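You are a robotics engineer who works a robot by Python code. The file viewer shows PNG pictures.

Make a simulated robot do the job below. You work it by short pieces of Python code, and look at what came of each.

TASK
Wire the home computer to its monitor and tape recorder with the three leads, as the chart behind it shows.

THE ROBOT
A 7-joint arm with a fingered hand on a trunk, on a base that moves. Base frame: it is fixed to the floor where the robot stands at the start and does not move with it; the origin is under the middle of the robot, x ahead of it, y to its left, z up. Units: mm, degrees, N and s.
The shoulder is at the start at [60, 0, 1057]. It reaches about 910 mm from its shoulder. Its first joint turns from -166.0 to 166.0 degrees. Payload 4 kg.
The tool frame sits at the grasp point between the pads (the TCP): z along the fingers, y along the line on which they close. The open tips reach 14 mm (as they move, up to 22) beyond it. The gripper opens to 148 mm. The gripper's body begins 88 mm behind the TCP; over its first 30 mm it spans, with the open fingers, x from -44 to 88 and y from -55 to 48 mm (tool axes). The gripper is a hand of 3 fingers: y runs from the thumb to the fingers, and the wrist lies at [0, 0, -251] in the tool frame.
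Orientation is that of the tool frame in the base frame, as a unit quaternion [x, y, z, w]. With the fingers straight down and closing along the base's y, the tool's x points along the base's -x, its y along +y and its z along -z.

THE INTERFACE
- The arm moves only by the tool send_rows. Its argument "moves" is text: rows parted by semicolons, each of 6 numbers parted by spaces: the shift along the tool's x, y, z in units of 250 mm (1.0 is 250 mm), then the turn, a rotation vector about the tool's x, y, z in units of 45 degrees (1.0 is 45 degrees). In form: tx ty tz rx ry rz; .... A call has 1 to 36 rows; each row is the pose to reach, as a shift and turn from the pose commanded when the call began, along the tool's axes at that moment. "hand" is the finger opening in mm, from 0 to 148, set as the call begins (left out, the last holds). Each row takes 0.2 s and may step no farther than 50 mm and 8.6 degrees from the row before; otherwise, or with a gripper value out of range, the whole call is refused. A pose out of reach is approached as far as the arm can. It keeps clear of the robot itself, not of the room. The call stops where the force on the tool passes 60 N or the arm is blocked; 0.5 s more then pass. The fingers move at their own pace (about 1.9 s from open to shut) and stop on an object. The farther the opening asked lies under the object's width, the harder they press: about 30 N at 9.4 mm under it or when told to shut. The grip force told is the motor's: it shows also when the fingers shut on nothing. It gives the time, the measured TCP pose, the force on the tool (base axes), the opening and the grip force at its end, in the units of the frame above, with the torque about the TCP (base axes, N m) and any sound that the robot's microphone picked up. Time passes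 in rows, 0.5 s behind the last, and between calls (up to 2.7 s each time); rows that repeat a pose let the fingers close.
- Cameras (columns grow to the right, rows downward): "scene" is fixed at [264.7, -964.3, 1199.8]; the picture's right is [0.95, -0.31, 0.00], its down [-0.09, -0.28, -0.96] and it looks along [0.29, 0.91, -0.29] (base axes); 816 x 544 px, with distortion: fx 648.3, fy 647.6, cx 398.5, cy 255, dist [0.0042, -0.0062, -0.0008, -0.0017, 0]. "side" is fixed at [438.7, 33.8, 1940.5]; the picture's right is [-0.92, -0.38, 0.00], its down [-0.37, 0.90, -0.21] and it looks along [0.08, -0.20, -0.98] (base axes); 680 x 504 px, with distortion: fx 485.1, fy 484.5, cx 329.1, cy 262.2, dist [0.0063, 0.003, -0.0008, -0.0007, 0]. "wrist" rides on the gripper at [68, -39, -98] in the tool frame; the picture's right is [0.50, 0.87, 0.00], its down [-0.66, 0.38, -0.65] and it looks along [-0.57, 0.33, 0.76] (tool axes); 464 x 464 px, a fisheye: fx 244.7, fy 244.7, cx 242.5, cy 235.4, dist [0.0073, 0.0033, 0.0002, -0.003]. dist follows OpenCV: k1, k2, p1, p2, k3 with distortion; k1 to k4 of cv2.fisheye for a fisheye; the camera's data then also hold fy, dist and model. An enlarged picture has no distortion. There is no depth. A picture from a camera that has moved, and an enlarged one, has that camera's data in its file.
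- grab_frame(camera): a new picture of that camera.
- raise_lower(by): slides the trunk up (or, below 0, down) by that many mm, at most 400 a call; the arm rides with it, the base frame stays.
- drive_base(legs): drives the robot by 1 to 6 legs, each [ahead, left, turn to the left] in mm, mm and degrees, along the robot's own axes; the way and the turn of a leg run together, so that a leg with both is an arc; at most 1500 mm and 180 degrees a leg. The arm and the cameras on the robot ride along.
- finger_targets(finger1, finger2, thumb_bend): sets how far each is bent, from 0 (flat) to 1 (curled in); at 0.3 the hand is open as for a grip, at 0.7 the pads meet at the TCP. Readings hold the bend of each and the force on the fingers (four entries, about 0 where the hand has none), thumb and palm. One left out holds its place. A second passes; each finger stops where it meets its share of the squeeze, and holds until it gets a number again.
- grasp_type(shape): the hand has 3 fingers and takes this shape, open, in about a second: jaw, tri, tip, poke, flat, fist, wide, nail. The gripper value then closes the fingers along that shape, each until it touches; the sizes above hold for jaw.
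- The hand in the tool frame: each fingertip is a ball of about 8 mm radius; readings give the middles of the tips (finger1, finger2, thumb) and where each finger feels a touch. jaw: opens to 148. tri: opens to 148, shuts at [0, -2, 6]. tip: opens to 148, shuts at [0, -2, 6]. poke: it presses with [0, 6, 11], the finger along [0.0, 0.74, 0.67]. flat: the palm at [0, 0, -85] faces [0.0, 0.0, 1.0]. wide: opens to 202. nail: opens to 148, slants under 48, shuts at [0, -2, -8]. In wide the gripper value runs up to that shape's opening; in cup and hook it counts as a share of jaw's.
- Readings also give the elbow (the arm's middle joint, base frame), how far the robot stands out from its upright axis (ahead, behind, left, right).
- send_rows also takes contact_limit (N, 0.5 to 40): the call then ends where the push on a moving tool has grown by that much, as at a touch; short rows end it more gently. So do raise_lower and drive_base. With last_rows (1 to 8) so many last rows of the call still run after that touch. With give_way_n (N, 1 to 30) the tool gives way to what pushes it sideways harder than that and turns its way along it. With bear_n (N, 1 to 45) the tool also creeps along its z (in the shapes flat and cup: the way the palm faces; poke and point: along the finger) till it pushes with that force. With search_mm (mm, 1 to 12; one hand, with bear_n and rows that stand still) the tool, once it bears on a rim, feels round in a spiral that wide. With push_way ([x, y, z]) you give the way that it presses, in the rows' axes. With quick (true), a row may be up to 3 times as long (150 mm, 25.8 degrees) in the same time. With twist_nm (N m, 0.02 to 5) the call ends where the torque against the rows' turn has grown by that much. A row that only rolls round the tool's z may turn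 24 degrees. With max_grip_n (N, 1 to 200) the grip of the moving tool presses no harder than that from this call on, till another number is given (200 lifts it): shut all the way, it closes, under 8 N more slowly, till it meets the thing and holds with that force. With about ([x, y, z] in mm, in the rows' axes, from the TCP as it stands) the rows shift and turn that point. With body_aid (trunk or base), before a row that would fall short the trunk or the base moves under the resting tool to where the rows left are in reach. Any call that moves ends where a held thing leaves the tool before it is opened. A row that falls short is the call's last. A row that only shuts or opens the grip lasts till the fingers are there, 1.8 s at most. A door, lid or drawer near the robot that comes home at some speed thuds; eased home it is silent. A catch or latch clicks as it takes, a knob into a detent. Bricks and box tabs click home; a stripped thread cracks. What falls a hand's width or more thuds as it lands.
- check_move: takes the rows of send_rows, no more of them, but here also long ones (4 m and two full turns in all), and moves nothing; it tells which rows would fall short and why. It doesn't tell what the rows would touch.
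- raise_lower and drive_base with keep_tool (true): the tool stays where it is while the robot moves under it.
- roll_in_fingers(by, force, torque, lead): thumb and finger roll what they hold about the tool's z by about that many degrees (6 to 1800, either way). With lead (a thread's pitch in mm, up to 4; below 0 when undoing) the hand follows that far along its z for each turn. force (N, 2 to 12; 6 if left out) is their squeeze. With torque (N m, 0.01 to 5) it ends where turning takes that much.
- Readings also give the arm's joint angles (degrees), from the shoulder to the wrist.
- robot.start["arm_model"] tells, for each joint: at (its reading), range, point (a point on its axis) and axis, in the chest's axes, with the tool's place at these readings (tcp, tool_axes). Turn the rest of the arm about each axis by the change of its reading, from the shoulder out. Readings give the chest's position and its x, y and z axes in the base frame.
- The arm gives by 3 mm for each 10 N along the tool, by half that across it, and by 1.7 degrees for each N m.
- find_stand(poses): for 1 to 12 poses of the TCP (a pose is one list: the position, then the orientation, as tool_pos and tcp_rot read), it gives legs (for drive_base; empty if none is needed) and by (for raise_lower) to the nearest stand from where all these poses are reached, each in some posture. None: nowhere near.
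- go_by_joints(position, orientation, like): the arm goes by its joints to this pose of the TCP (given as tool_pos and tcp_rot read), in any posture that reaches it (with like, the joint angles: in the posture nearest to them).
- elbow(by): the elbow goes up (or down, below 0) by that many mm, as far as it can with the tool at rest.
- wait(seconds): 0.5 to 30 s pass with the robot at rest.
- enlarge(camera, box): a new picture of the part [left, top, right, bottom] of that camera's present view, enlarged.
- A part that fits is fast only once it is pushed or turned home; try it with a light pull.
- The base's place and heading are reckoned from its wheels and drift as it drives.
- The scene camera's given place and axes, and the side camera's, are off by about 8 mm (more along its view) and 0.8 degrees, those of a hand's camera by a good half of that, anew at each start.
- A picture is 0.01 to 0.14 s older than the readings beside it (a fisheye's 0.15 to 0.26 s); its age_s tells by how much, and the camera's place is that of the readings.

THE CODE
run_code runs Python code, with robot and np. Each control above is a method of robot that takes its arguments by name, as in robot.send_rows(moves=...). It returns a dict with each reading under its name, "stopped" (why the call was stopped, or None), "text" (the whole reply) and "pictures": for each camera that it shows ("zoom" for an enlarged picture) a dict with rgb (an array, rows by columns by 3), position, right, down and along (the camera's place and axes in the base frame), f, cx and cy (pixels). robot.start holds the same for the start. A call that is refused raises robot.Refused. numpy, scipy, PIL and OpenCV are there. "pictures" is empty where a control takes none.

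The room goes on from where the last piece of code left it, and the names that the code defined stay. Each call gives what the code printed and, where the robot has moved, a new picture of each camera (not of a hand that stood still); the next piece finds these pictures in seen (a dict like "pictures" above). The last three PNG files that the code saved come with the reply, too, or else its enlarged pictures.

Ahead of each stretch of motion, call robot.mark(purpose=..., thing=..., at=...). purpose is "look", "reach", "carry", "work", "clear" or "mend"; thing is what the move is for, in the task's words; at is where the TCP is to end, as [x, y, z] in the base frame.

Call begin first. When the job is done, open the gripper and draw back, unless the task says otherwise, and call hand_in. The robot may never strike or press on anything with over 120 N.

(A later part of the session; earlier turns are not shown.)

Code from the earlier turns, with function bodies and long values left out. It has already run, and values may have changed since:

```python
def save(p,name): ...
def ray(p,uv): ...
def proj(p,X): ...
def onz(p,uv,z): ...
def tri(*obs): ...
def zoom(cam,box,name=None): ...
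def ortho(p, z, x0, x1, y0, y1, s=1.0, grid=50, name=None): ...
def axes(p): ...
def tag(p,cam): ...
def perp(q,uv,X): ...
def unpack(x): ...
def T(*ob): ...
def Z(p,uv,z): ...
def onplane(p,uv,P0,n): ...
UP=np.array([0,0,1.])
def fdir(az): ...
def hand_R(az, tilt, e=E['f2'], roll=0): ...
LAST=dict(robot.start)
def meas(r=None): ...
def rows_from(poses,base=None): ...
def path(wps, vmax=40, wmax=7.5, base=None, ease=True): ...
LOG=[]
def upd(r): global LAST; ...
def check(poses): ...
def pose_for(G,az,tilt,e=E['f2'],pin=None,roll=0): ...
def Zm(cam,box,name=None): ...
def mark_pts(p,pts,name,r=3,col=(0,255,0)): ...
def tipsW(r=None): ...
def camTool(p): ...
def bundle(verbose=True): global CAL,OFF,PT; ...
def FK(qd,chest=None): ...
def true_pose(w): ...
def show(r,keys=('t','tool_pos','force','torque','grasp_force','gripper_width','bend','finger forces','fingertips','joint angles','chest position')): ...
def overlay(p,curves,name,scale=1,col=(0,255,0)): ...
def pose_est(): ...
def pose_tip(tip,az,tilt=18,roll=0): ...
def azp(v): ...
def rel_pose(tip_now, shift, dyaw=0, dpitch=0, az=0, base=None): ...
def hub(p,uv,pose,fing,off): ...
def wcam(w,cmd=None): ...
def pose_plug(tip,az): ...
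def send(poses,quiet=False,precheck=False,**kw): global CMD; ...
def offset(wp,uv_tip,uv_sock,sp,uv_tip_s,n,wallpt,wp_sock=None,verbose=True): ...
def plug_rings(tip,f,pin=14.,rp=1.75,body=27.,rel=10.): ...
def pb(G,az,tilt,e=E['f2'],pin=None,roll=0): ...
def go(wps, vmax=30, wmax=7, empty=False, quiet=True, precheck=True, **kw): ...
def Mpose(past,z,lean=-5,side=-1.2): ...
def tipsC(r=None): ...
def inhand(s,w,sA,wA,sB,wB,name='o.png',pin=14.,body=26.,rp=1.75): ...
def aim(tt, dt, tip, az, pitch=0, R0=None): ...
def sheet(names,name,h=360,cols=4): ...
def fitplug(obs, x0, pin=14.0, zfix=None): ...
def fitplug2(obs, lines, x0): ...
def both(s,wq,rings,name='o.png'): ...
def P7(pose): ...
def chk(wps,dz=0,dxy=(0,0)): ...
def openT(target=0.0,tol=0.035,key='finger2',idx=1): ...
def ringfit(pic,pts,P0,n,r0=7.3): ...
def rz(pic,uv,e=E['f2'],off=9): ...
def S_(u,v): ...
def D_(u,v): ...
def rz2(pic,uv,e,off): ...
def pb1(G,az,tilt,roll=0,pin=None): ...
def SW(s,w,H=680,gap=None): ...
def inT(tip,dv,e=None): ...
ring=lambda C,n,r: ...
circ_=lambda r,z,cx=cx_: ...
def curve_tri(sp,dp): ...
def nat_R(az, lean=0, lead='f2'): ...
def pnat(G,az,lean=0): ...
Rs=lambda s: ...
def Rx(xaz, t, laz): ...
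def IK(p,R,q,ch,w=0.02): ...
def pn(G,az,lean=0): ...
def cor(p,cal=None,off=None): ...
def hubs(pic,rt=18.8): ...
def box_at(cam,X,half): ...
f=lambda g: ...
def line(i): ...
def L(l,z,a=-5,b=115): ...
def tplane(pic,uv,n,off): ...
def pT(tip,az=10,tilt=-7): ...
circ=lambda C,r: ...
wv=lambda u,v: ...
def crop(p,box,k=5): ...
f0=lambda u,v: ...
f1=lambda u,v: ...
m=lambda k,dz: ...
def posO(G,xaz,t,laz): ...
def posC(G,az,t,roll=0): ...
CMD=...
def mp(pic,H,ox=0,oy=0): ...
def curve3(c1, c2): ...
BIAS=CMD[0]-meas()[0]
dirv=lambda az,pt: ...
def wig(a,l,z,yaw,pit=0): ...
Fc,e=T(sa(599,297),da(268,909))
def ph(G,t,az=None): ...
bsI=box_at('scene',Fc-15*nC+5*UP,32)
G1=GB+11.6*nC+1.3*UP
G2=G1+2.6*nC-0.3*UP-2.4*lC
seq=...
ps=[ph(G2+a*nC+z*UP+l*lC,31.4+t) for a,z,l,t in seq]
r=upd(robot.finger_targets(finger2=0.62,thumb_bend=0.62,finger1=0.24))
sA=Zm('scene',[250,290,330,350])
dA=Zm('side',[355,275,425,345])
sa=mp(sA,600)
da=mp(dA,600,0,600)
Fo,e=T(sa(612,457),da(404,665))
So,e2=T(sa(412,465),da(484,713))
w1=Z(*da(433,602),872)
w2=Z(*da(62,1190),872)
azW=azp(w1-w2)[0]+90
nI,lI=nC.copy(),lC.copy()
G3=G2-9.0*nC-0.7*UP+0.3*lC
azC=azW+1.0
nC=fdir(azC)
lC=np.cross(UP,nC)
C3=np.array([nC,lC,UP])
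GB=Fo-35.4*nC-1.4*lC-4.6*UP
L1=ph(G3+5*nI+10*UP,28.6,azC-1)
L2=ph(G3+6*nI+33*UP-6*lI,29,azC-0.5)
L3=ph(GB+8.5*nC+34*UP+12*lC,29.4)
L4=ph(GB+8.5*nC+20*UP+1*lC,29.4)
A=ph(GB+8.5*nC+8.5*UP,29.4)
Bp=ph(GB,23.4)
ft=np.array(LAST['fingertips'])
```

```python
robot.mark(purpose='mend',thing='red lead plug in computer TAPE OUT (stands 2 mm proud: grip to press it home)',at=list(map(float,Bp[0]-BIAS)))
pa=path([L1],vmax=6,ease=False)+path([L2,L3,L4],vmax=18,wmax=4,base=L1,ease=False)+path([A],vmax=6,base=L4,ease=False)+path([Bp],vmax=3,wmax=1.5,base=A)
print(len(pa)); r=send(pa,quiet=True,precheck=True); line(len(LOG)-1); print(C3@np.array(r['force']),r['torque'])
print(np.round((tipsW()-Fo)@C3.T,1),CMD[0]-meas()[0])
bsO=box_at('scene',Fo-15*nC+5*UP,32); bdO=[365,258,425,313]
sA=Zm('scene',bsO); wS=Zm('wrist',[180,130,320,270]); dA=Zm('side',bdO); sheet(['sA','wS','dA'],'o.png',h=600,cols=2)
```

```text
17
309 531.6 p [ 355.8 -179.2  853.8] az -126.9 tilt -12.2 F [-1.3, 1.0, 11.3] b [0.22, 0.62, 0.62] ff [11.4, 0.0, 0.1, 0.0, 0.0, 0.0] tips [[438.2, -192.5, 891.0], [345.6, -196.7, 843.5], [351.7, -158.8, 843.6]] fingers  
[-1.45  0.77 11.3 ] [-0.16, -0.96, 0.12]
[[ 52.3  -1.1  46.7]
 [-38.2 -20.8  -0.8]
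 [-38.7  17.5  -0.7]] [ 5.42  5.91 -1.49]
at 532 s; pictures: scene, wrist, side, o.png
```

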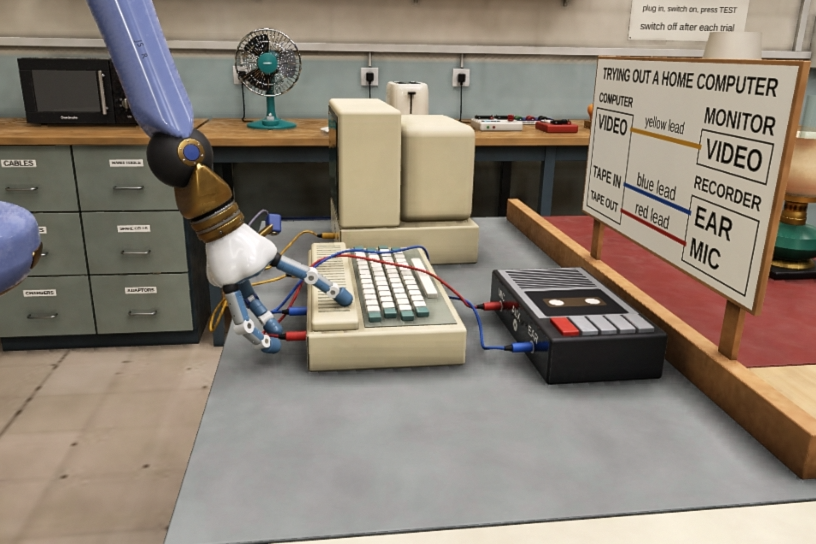

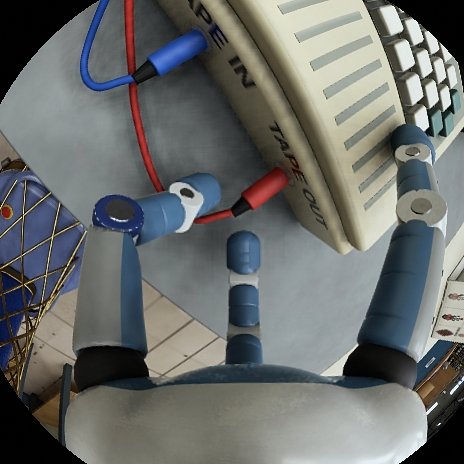

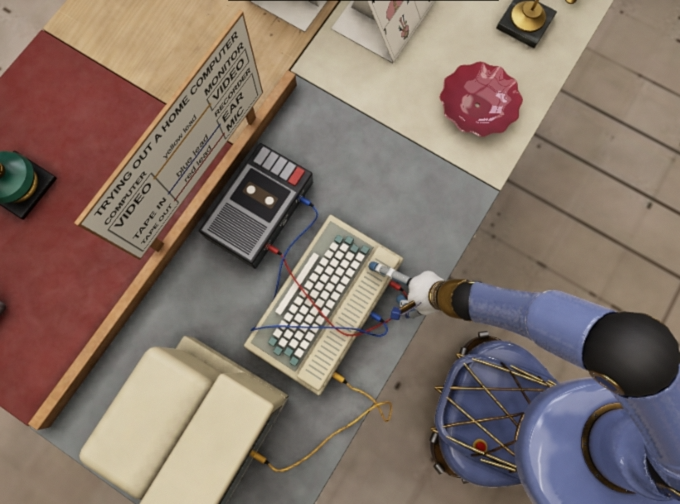

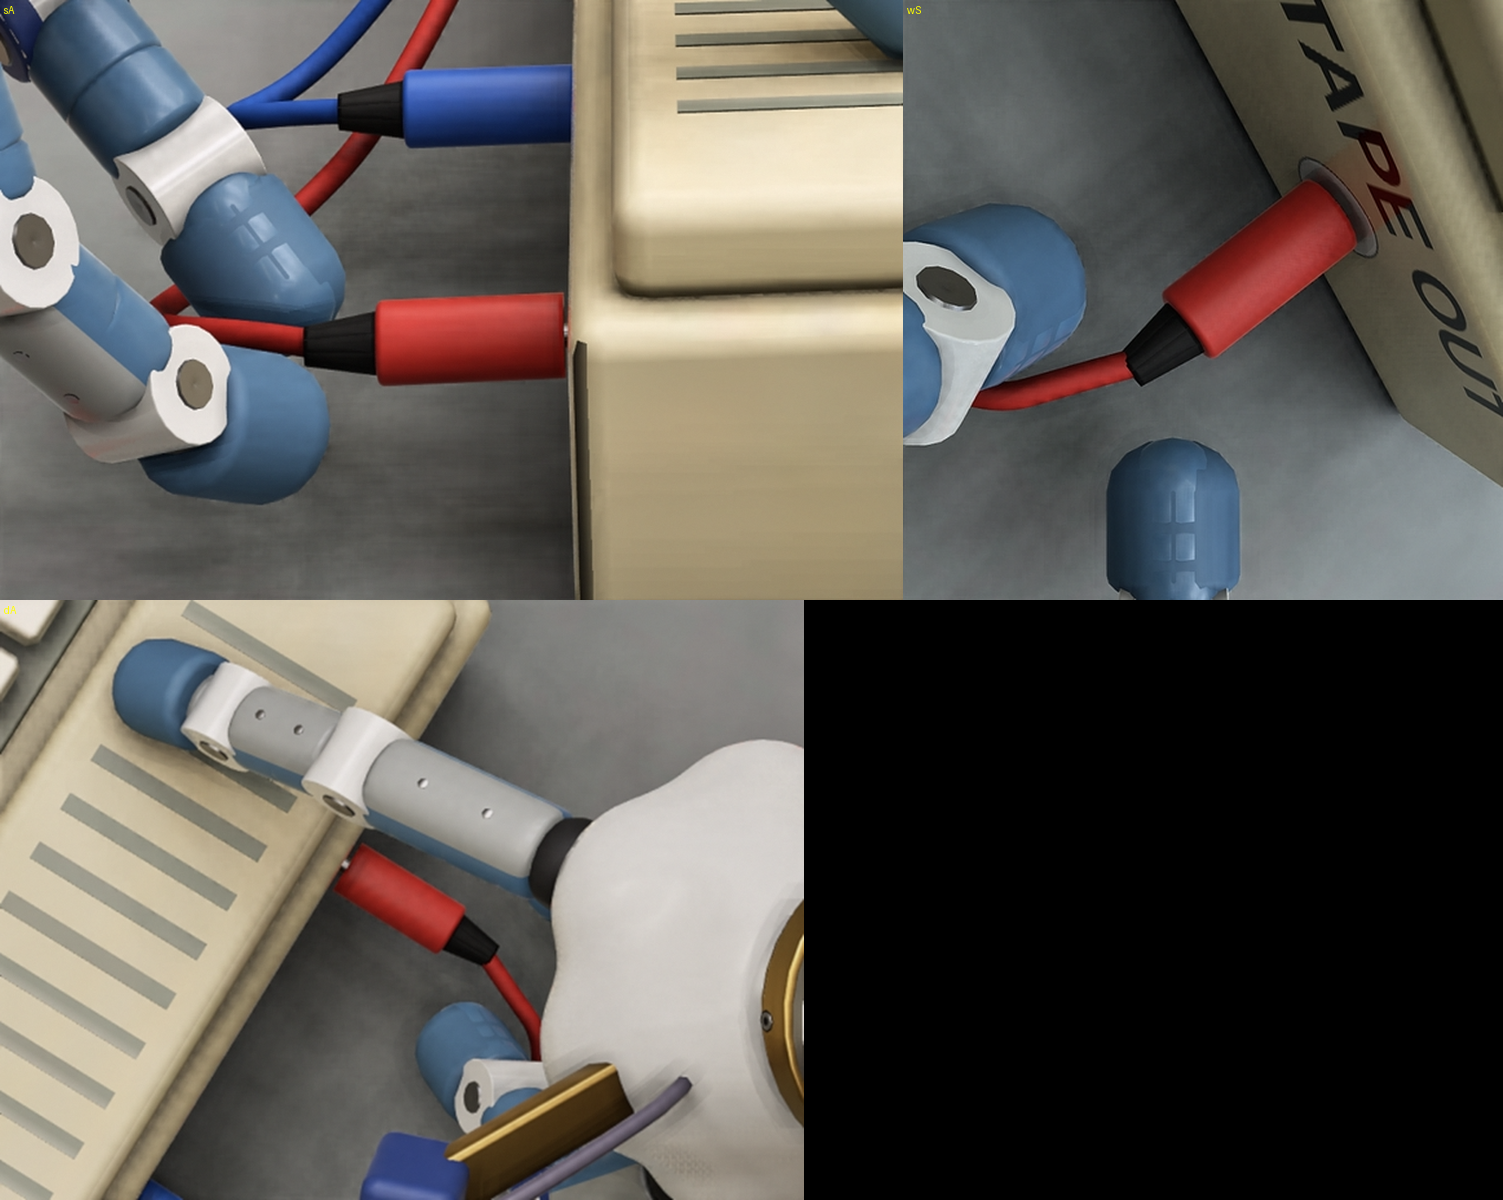

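```python
r=upd(robot.finger_targets(finger2=0.705,thumb_bend=0.70)); line(len(LOG)-1); show(r); print(C3@np.array(r['force']))
print(np.round((tipsW()-Fo)@C3.T,1))
sA=Zm('scene',bsO); wS=Zm('wrist',[180,130,320,270]); dA=Zm('side',bdO); sheet(['sA','wS','dA'],'o.png',h=600,cols=2)
```

```text
310 532.9 p [ 354.6 -180.1  854. ] az -127.1 tilt -12.1 F [-3.2, 3.2, 9.9] b [0.21, 0.68, 0.7] ff [11.5, 9.8, 0.0, 0.0, 7.8, 0.1] tips [[437.9, -193.4, 892.5], [352.8, -189.2, 845.7], [354.2, -172.2, 846.9]] fingers  
t 532.9 | tool_pos [354.6, -180.1, 854.0] | force [-3.2, 3.2, 9.9] | torque [-0.2, -0.91, 0.04] | grasp_force 14.5 | gripper_width 81.9 | bend [0.21, 0.68, 0.7] | finger forces [11.5, 9.8, 0.0, 0.0, 7.8, 0.1] | fingertips [[80.6, 45.9, 0.9], [-7.9, 6.1, 7.4], [0.0, -9.0, 5.7]] | joint angles [16.3, 43.6, -4.2, 118.4, -42.2, -9.2, 94.9] | chest position [-182.8, -35.2, 1156.7]
    mean force: [-2.0, 2.03, 10.18]
    touch: [[78.0, 45.0, 6.1], [-5.1, 2.6, 7.1], [-1.9, -4.0, 6.9]]
[-3.69  2.61  9.9 ]
[[ 52.2  -2.   48.2]
 [-32.4 -12.2   1.4]
 [-33.8   4.8   2.6]]
at 533 s; pictures: scene, wrist, side, o.png
```

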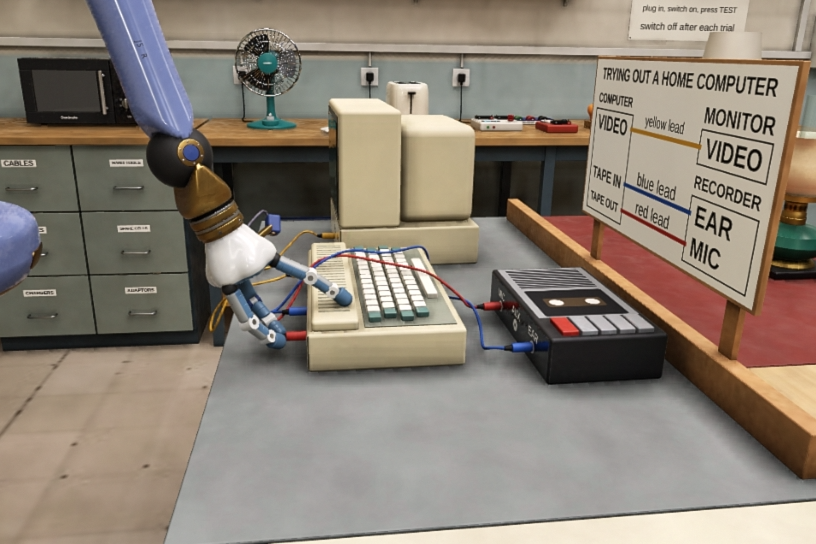

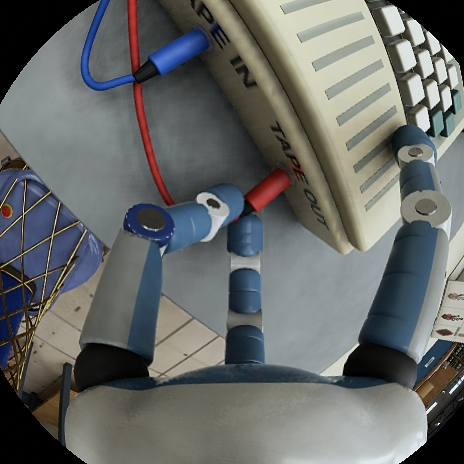

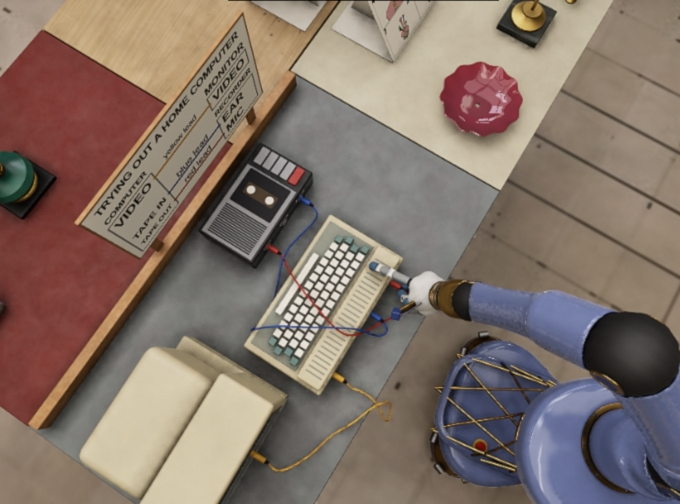

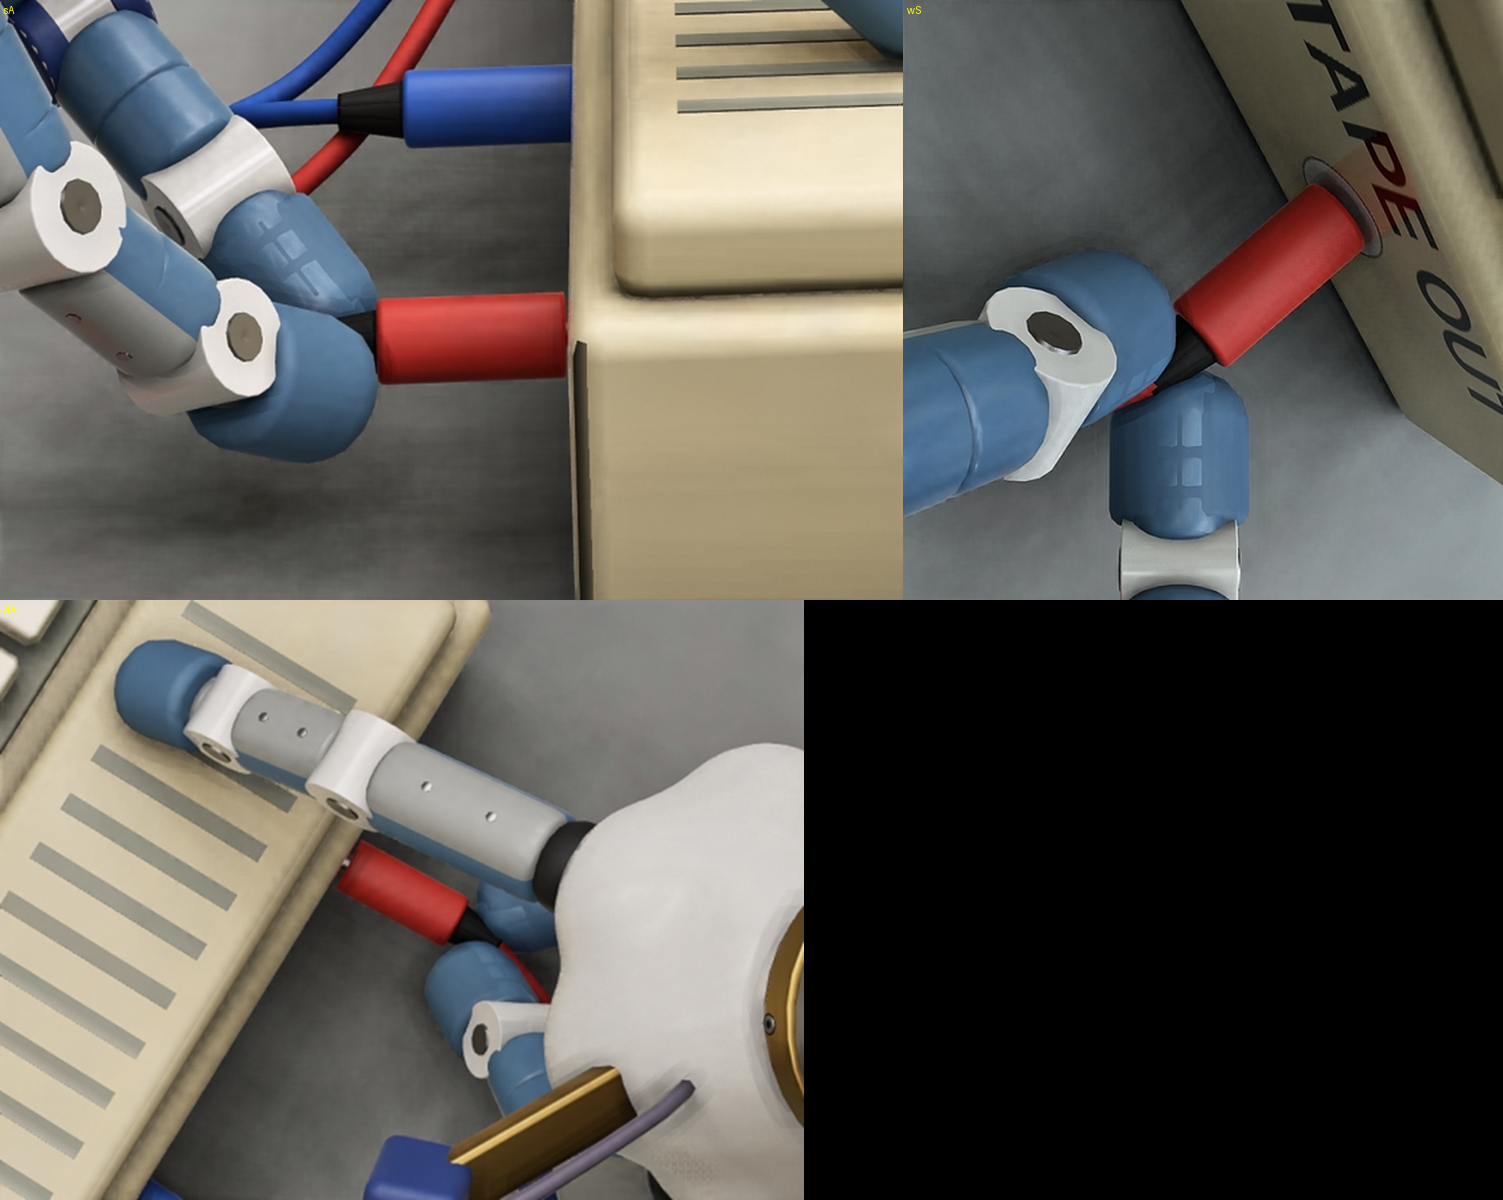

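```python
r0=Zm('scene',bsO); r1=Zm('wrist',[180,130,320,270]); r2=Zm('side',bdO)
sheet(['r0','r1','r2'],'o.png',h=520,cols=3)
for i in range(len(LOG)-8,len(LOG)): line(i)
```

```text
303 519.3 p [366.8 -92.9 851.2] az -127.0 tilt -13.3 F [3.2, -0.7, 9.3] b [0.22, 0.62, 0.62] ff [9.4, 0.0, 0.1, 0.0, 0.1, 0.0] tips [[447.0, -106.3, 891.5], [356.2, -112.1, 840.6], [363.0, -71.8, 840.8]] fingers  
304 520.5 p [365.4 -92.7 849.3] az -127.1 tilt -12.6 F [0.2, -0.5, 6.2] b [0.2, 0.69, 0.68] ff [6.0, 7.2, 0.0, 0.0, 4.0, 0.0] tips [[446.8, -106.2, 892.1], [363.7, -101.5, 841.6], [364.2, -83.1, 841.3]] fingers  
305 522.8 p [374.8 -93.5 849.7] az -125.8 tilt -14.6 F [-6.4, -1.4, 2.7] b [0.28, 0.69, 0.68] ff [4.1, 8.0, 0.0, 0.1, 4.5, 0.0] tips [[448.0, -105.6, 892.0], [371.6, -100.2, 840.1], [374.5, -83.3, 841.3]] fingers  
306 524.5 p [376.1 -95.8 849.4] az -125.6 tilt -14.8 F [-7.1, 0.9, 2.1] b [0.29, 0.69, 0.69] ff [5.1, 8.3, 0.0, 0.0, 6.4, 0.0] tips [[447.8, -107.3, 892.3], [374.1, -105.2, 842.6], [376.3, -88.0, 841.7]] fingers  SNAP
307 526.3 p [370.7 -95.8 849.5] az -126.3 tilt -13.9 F [3.8, -0.6, 3.7] b [0.27, 0.7, 0.69] ff [5.6, 2.8, 0.0, 0.1, 0.4, 0.1] tips [[444.3, -108.0, 892.4], [366.3, -100.0, 840.9], [371.7, -85.8, 840.3]] fingers  
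308 527.7 p [368.9 -94.5 847.2] az -126.4 tilt -13.6 F [2.1, -0.4, 1.9] b [0.24, 0.62, 0.62] ff [1.1, 0.0, 0.0, 0.0, 0.1, 0.0] tips [[446.2, -107.4, 892.3], [358.3, -110.6, 835.0], [364.8, -73.7, 837.0]] fingers  
309 531.6 p [ 355.8 -179.2  853.8] az -126.9 tilt -12.2 F [-1.3, 1.0, 11.3] b [0.22, 0.62, 0.62] ff [11.4, 0.0, 0.1, 0.0, 0.0, 0.0] tips [[438.2, -192.5, 891.0], [345.6, -196.7, 843.5], [351.7, -158.8, 843.6]] fingers  
310 532.9 p [ 354.6 -180.1  854. ] az -127.1 tilt -12.1 F [-3.2, 3.2, 9.9] b [0.21, 0.68, 0.7] ff [11.5, 9.8, 0.0, 0.0, 7.8, 0.1] tips [[437.9, -193.4, 892.5], [352.8, -189.2, 845.7], [354.2, -172.2, 846.9]] fingers
at 533 s; pictures: o.png
```

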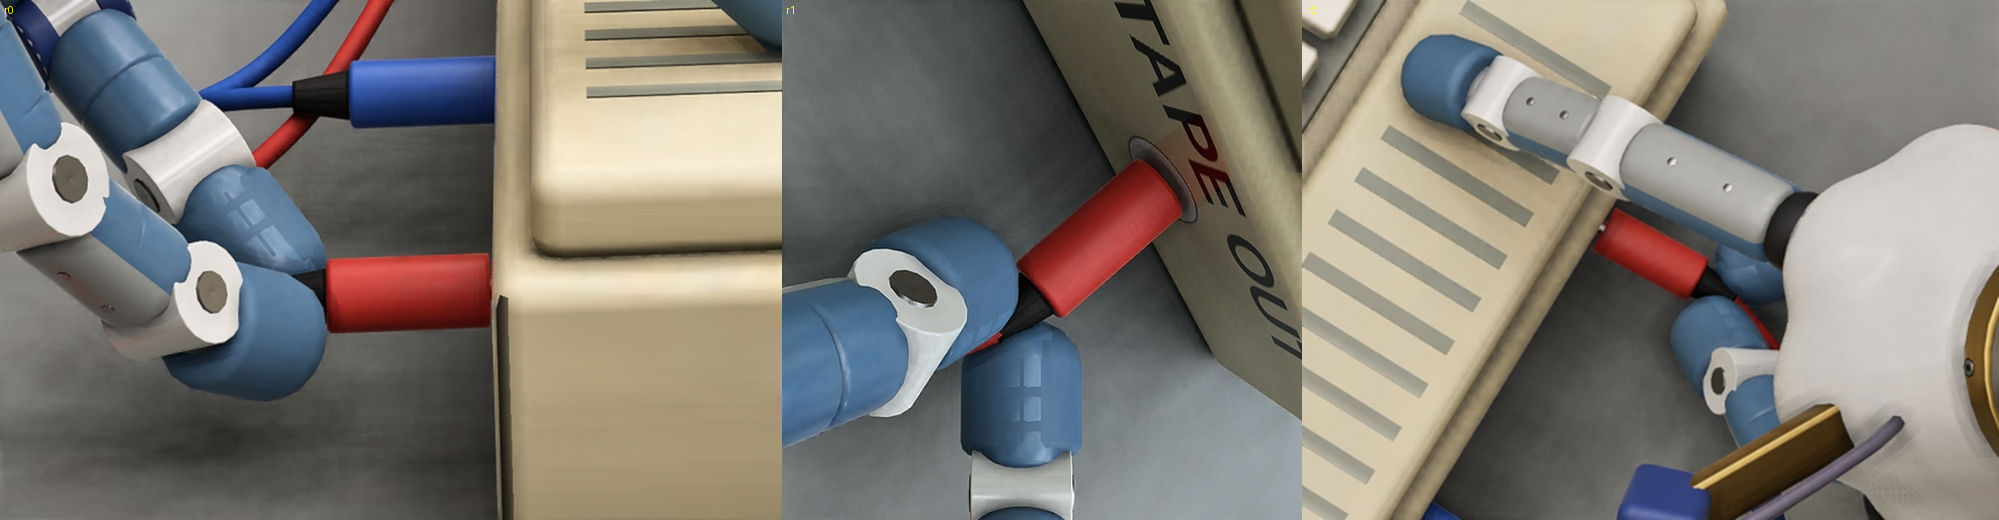

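```python
tgt=GB+9*nC+1.5*UP+1.3*lC
robot.mark(purpose="work",thing="red plug into the computer's TAPE OUT socket",at=[float(x) for x in ph(tgt,26.9)[0]-BIAS])
rows=[ph(GB+a*nC+z*UP+l*lC,23.4+t) for a,z,l,t in [(1.5,0.1,0.7,0.4),(3,0.4,1.2,1.0),(4.5,0.7,1.3,1.6),(6,1.0,1.3,2.2),(7.5,1.2,1.3,2.9),(9,1.5,1.3,3.5)]]
r=send(rows,quiet=True,contact_limit=16)
line(len(LOG)-1)
F=np.array(r['force']); print('nlz',F@nC,F@lC,F[2]); print(r['text'][:300])
r0=Zm('scene',bsO); r1=Zm('wrist',[180,130,320,270]); r2=Zm('side',bdO)
sheet(['r0','r1','r2'],'o.png',h=520,cols=3)
```

```text
311 534.6 p [ 360.9 -178.   852.6] az -126.9 tilt -13.1 F [-7.4, -0.4, 4.0] b [0.23, 0.67, 0.7] ff [4.4, 6.2, 0.0, 0.0, 3.5, 0.0] tips [[440.3, -193.1, 890.8], [357.0, -187.8, 842.7], [360.9, -170.1, 845.4]] fingers  
nlz -7.225949649420481 -1.644886520110139 4.0
t: 534.6
tool_pos: [360.9, -178.0, 852.6]
tcp_rot: [0.956, 0.171, 0.222, 0.082]
force: [-7.4, -0.4, 4.0]
torque: [-0.07, -0.32, -0.12]
gripper_width: 79.5
grasp_force: 7.3
shape: fingers
bend: [0.23, 0.67, 0.7]
finger forces: [4.4, 6.2, 0.0, 0.0, 3.5, 0.0]
fingertips: [[76.6, 46.0, 3.3], [-10.8, 5.7
at 535 s; pictures: scene, wrist, side, o.png
```

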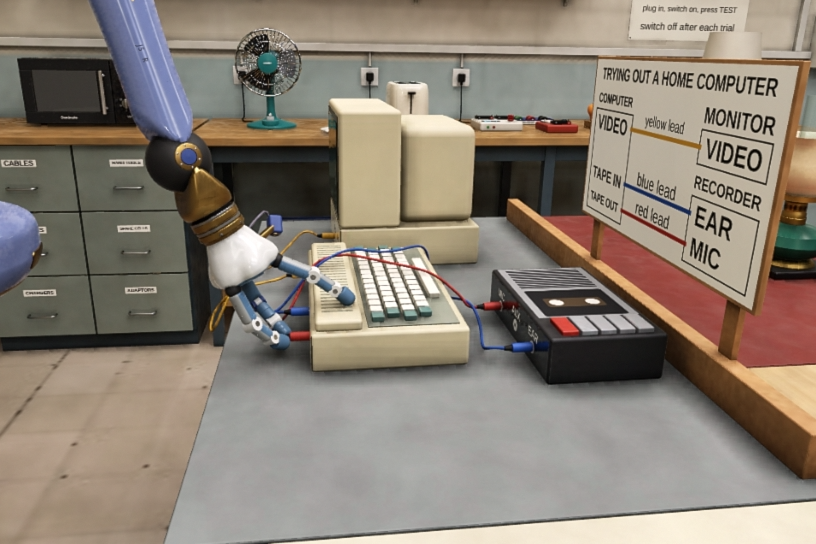

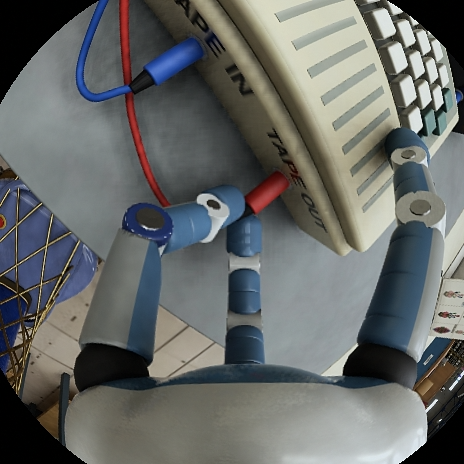

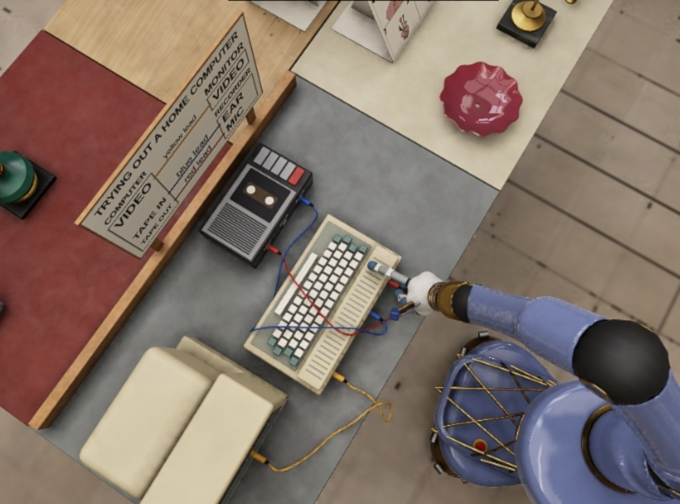

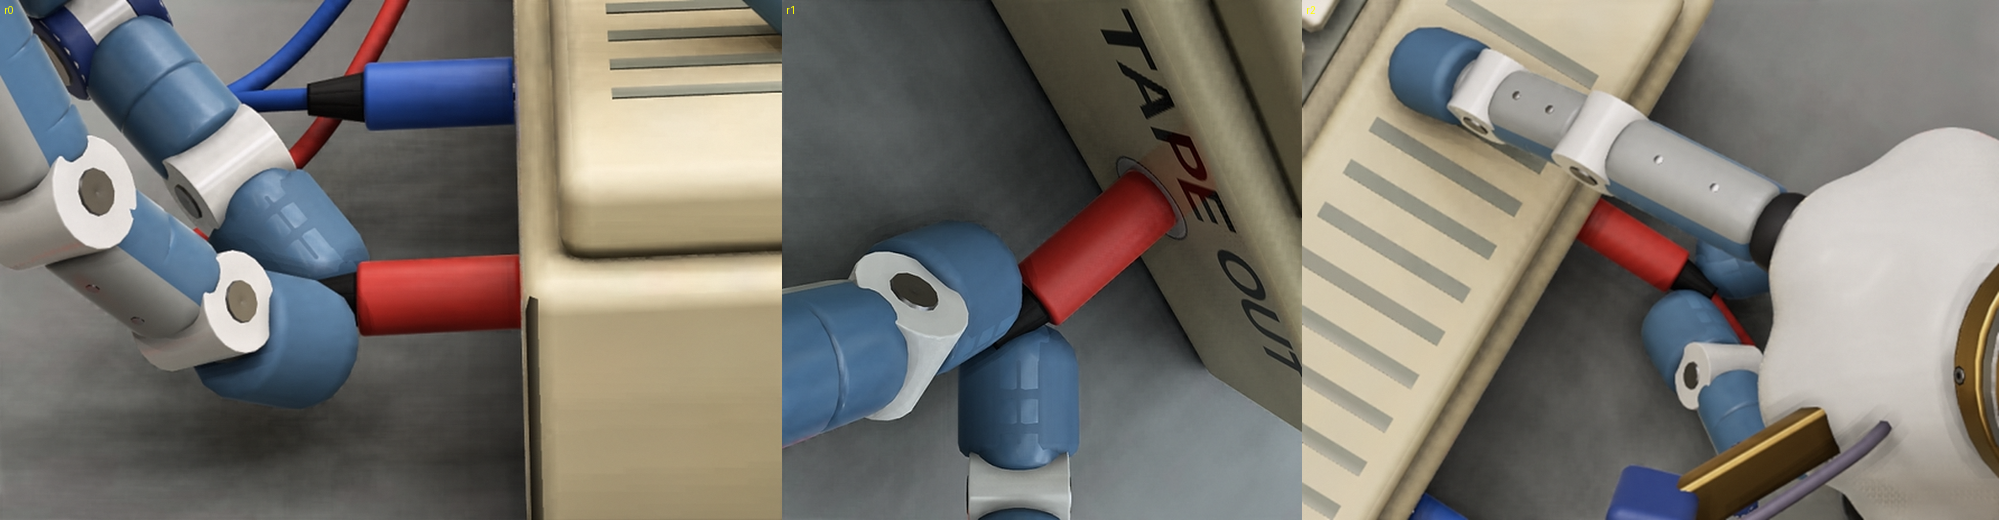

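```python
print(r['text'])
print([ (i,l['t']) for i,l in enumerate(LOG) if 'snap' in l['text'] or 'click' in l['text']])
for i,l in enumerate(LOG):
    if 'snap' in l['text'] or 'click' in l['text']:
        line(i); print([x for x in l['text'].split('\n') if 'snap' in x or 'click' in x])
r3=Zm('scene',[296,322,320,346]); r4=Zm('wrist',[255,160,305,210]); r5=Zm('side',[382,272,406,296])
sheet(['r3','r4','r5'],'o.png',h=600,cols=3)
```

```text
t: 534.6
tool_pos: [360.9, -178.0, 852.6]
tcp_rot: [0.956, 0.171, 0.222, 0.082]
force: [-7.4, -0.4, 4.0]
torque: [-0.07, -0.32, -0.12]
gripper_width: 79.5
grasp_force: 7.3
shape: fingers
bend: [0.23, 0.67, 0.7]
finger forces: [4.4, 6.2, 0.0, 0.0, 3.5, 0.0]
fingertips: [[76.6, 46.0, 3.3], [-10.8, 5.7, 7.8], [0.0, -9.0, 5.7]]
touch: [[75.0, 43.6, 8.3], [-5.8, 1.7, 7.8], [-2.3, -3.7, 6.2]]
joint angles: [12.6, 44.4, -8.1, 118.9, -38.8, -13.2, 93.8]
elbow: [130.3, -90.9, 1371.9]
joints allow a turn about the tool's z of: [240.0, -350.0]
trunk travel left (down, up): [-592.0, -2.0]
robot x, y, heading: [-180.3, -37.7, 1.0]
stands out: [631.0, 325.0, 313.0, 301.0]
chest position: [-182.8, -35.6, 1156.7]
chest axes: [[0.9998, 0.0187, 0.001], [-0.0187, 0.9998, -0.0001], [-0.001, 0.0001, 1.0]]
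[(59, 95.9), (134, 222.8), (176, 292.6), (213, 356.4), (270, 445.8), (306, 524.5)]
59 95.9 p [ 344.5 -184.1  851.7] az -10.5 tilt 20.6 F [-9.2, -0.3, 0.6] b [0.67, 0.01, 0.7] ff [7.6, 0.0, 0.0, 0.0, 12.0, 0.0] tips [[344.0, -172.6, 841.9], [442.2, -202.8, 904.3], [341.7, -191.3, 845.2]] fingers  SNAP
['heard: snap']
134 222.8 p [ 647.3 -151.2  853.1] az -11.6 tilt 25.1 F [-3.9, 1.2, 8.1] b [0.68, 0.24, 0.7] ff [5.3, 5.9, 0.1, 0.1, 5.9, 0.2] tips [[646.2, -141.4, 844.7], [727.5, -169.6, 887.3], [643.5, -161.1, 842.4]] fingers  SNAP
['heard: snap']
176 292.6 p [396.1  51.6 849. ] az -7.8 tilt 31.3 F [-6.5, -0.3, 8.7] b [0.63, 0.26, 0.71] ff [10.9, 8.1, 0.1, 0.0, 13.6, 0.0] tips [[394.9, 66.9, 835.9], [471.2, 41.1, 890.8], [396.3, 52.1, 850.0]] fingers  SNAP
['heard: snap']
213 356.4 p [496.3 277.7 845.7] az -127.2 tilt -18.5 F [-15.4, 1.4, 0.6] b [0.76, 0.73, 0.62] ff [7.7, 12.6, 0.0, 0.1, 12.7, 0.0] tips [[493.1, 278.0, 858.0], [486.3, 271.0, 848.3], [489.3, 288.8, 848.7]] nail  SNAP
['heard: snap']
270 445.8 p [ 630.7 -290.3  852.9] az -6.1 tilt 26.9 F [-2.9, 1.2, 5.0] b [0.69, 0.28, 0.68] ff [4.9, 5.2, 0.0, 0.0, 5.4, 0.0] tips [[628.6, -283.0, 844.9], [707.9, -297.4, 887.5], [626.4, -301.8, 843.6]] fingers  SNAP
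['heard: snap']
306 524.5 p [376.1 -95.8 849.4] az -125.6 tilt -14.8 F [-7.1, 0.9, 2.1] b [0.29, 0.69, 0.69] ff [5.1, 8.3, 0.0, 0.0, 6.4, 0.0] tips [[447.8, -107.3, 892.3], [374.1, -105.2, 842.6], [376.3, -88.0, 841.7]] fingers  SNAP
['heard: snap']
at 535 s; pictures: none, as the robot has not moved
```

View /workdir/runs/start0/o.png

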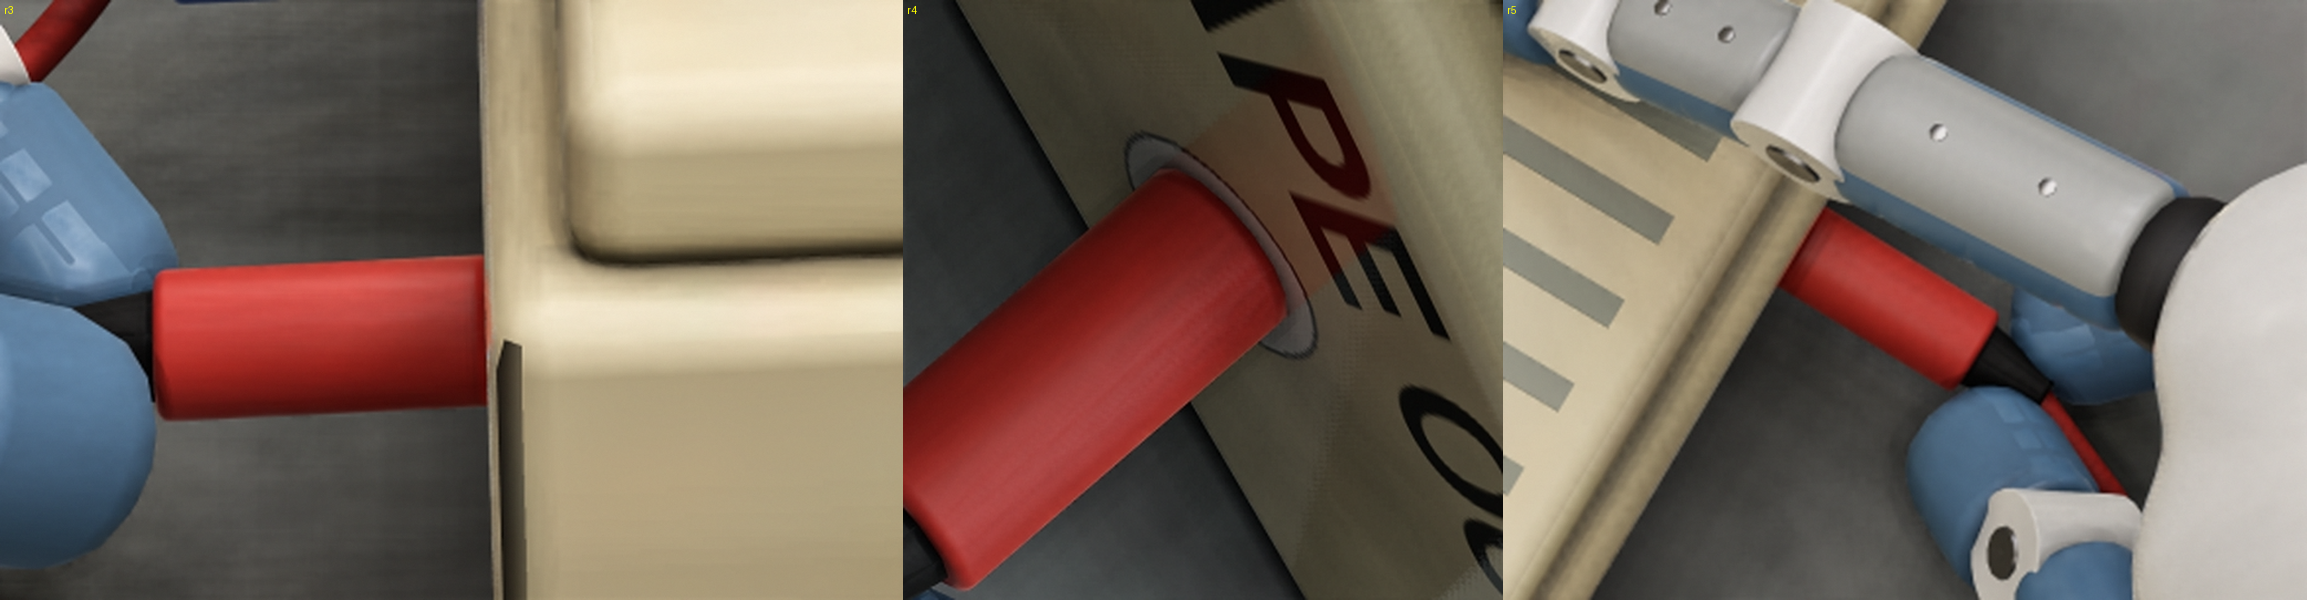

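```python
tgt=GB+3.2*nC+1.0*UP+0.6*lC
robot.mark(purpose="work",thing="light pull on the red plug in TAPE OUT",at=[float(x) for x in ph(tgt,24.9)[0]-BIAS])
rows=[ph(GB+a*nC+z*UP+l*lC,23.4+t) for a,z,l,t in [(7,1.4,1.0,2.8),(5,1.2,0.7,2.1),(3.2,1.0,0.6,1.5)]]
r=send(rows,quiet=True)
line(len(LOG)-1)
F=np.array(r['force']); print('nlz',F@nC,F@lC,F[2])
r3=Zm('scene',[296,322,320,346]); r4=Zm('wrist',[255,160,305,210]); r5=Zm('side',[382,272,406,296])
sheet(['r3','r4','r5'],'o.png',h=520,cols=3)
```

```text
312 535.8 p [ 357.8 -178.   852.6] az -126.7 tilt -12.4 F [-2.0, 0.0, 6.9] b [0.21, 0.68, 0.7] ff [7.4, 8.3, 0.1, 0.0, 4.9, 0.0] tips [[439.8, -192.7, 891.5], [355.9, -187.3, 843.8], [357.7, -169.6, 843.8]] fingers  
nlz -1.9712302262838897 -0.33801093914955704 6.9
at 536 s; pictures: scene, wrist, side, o.png
```

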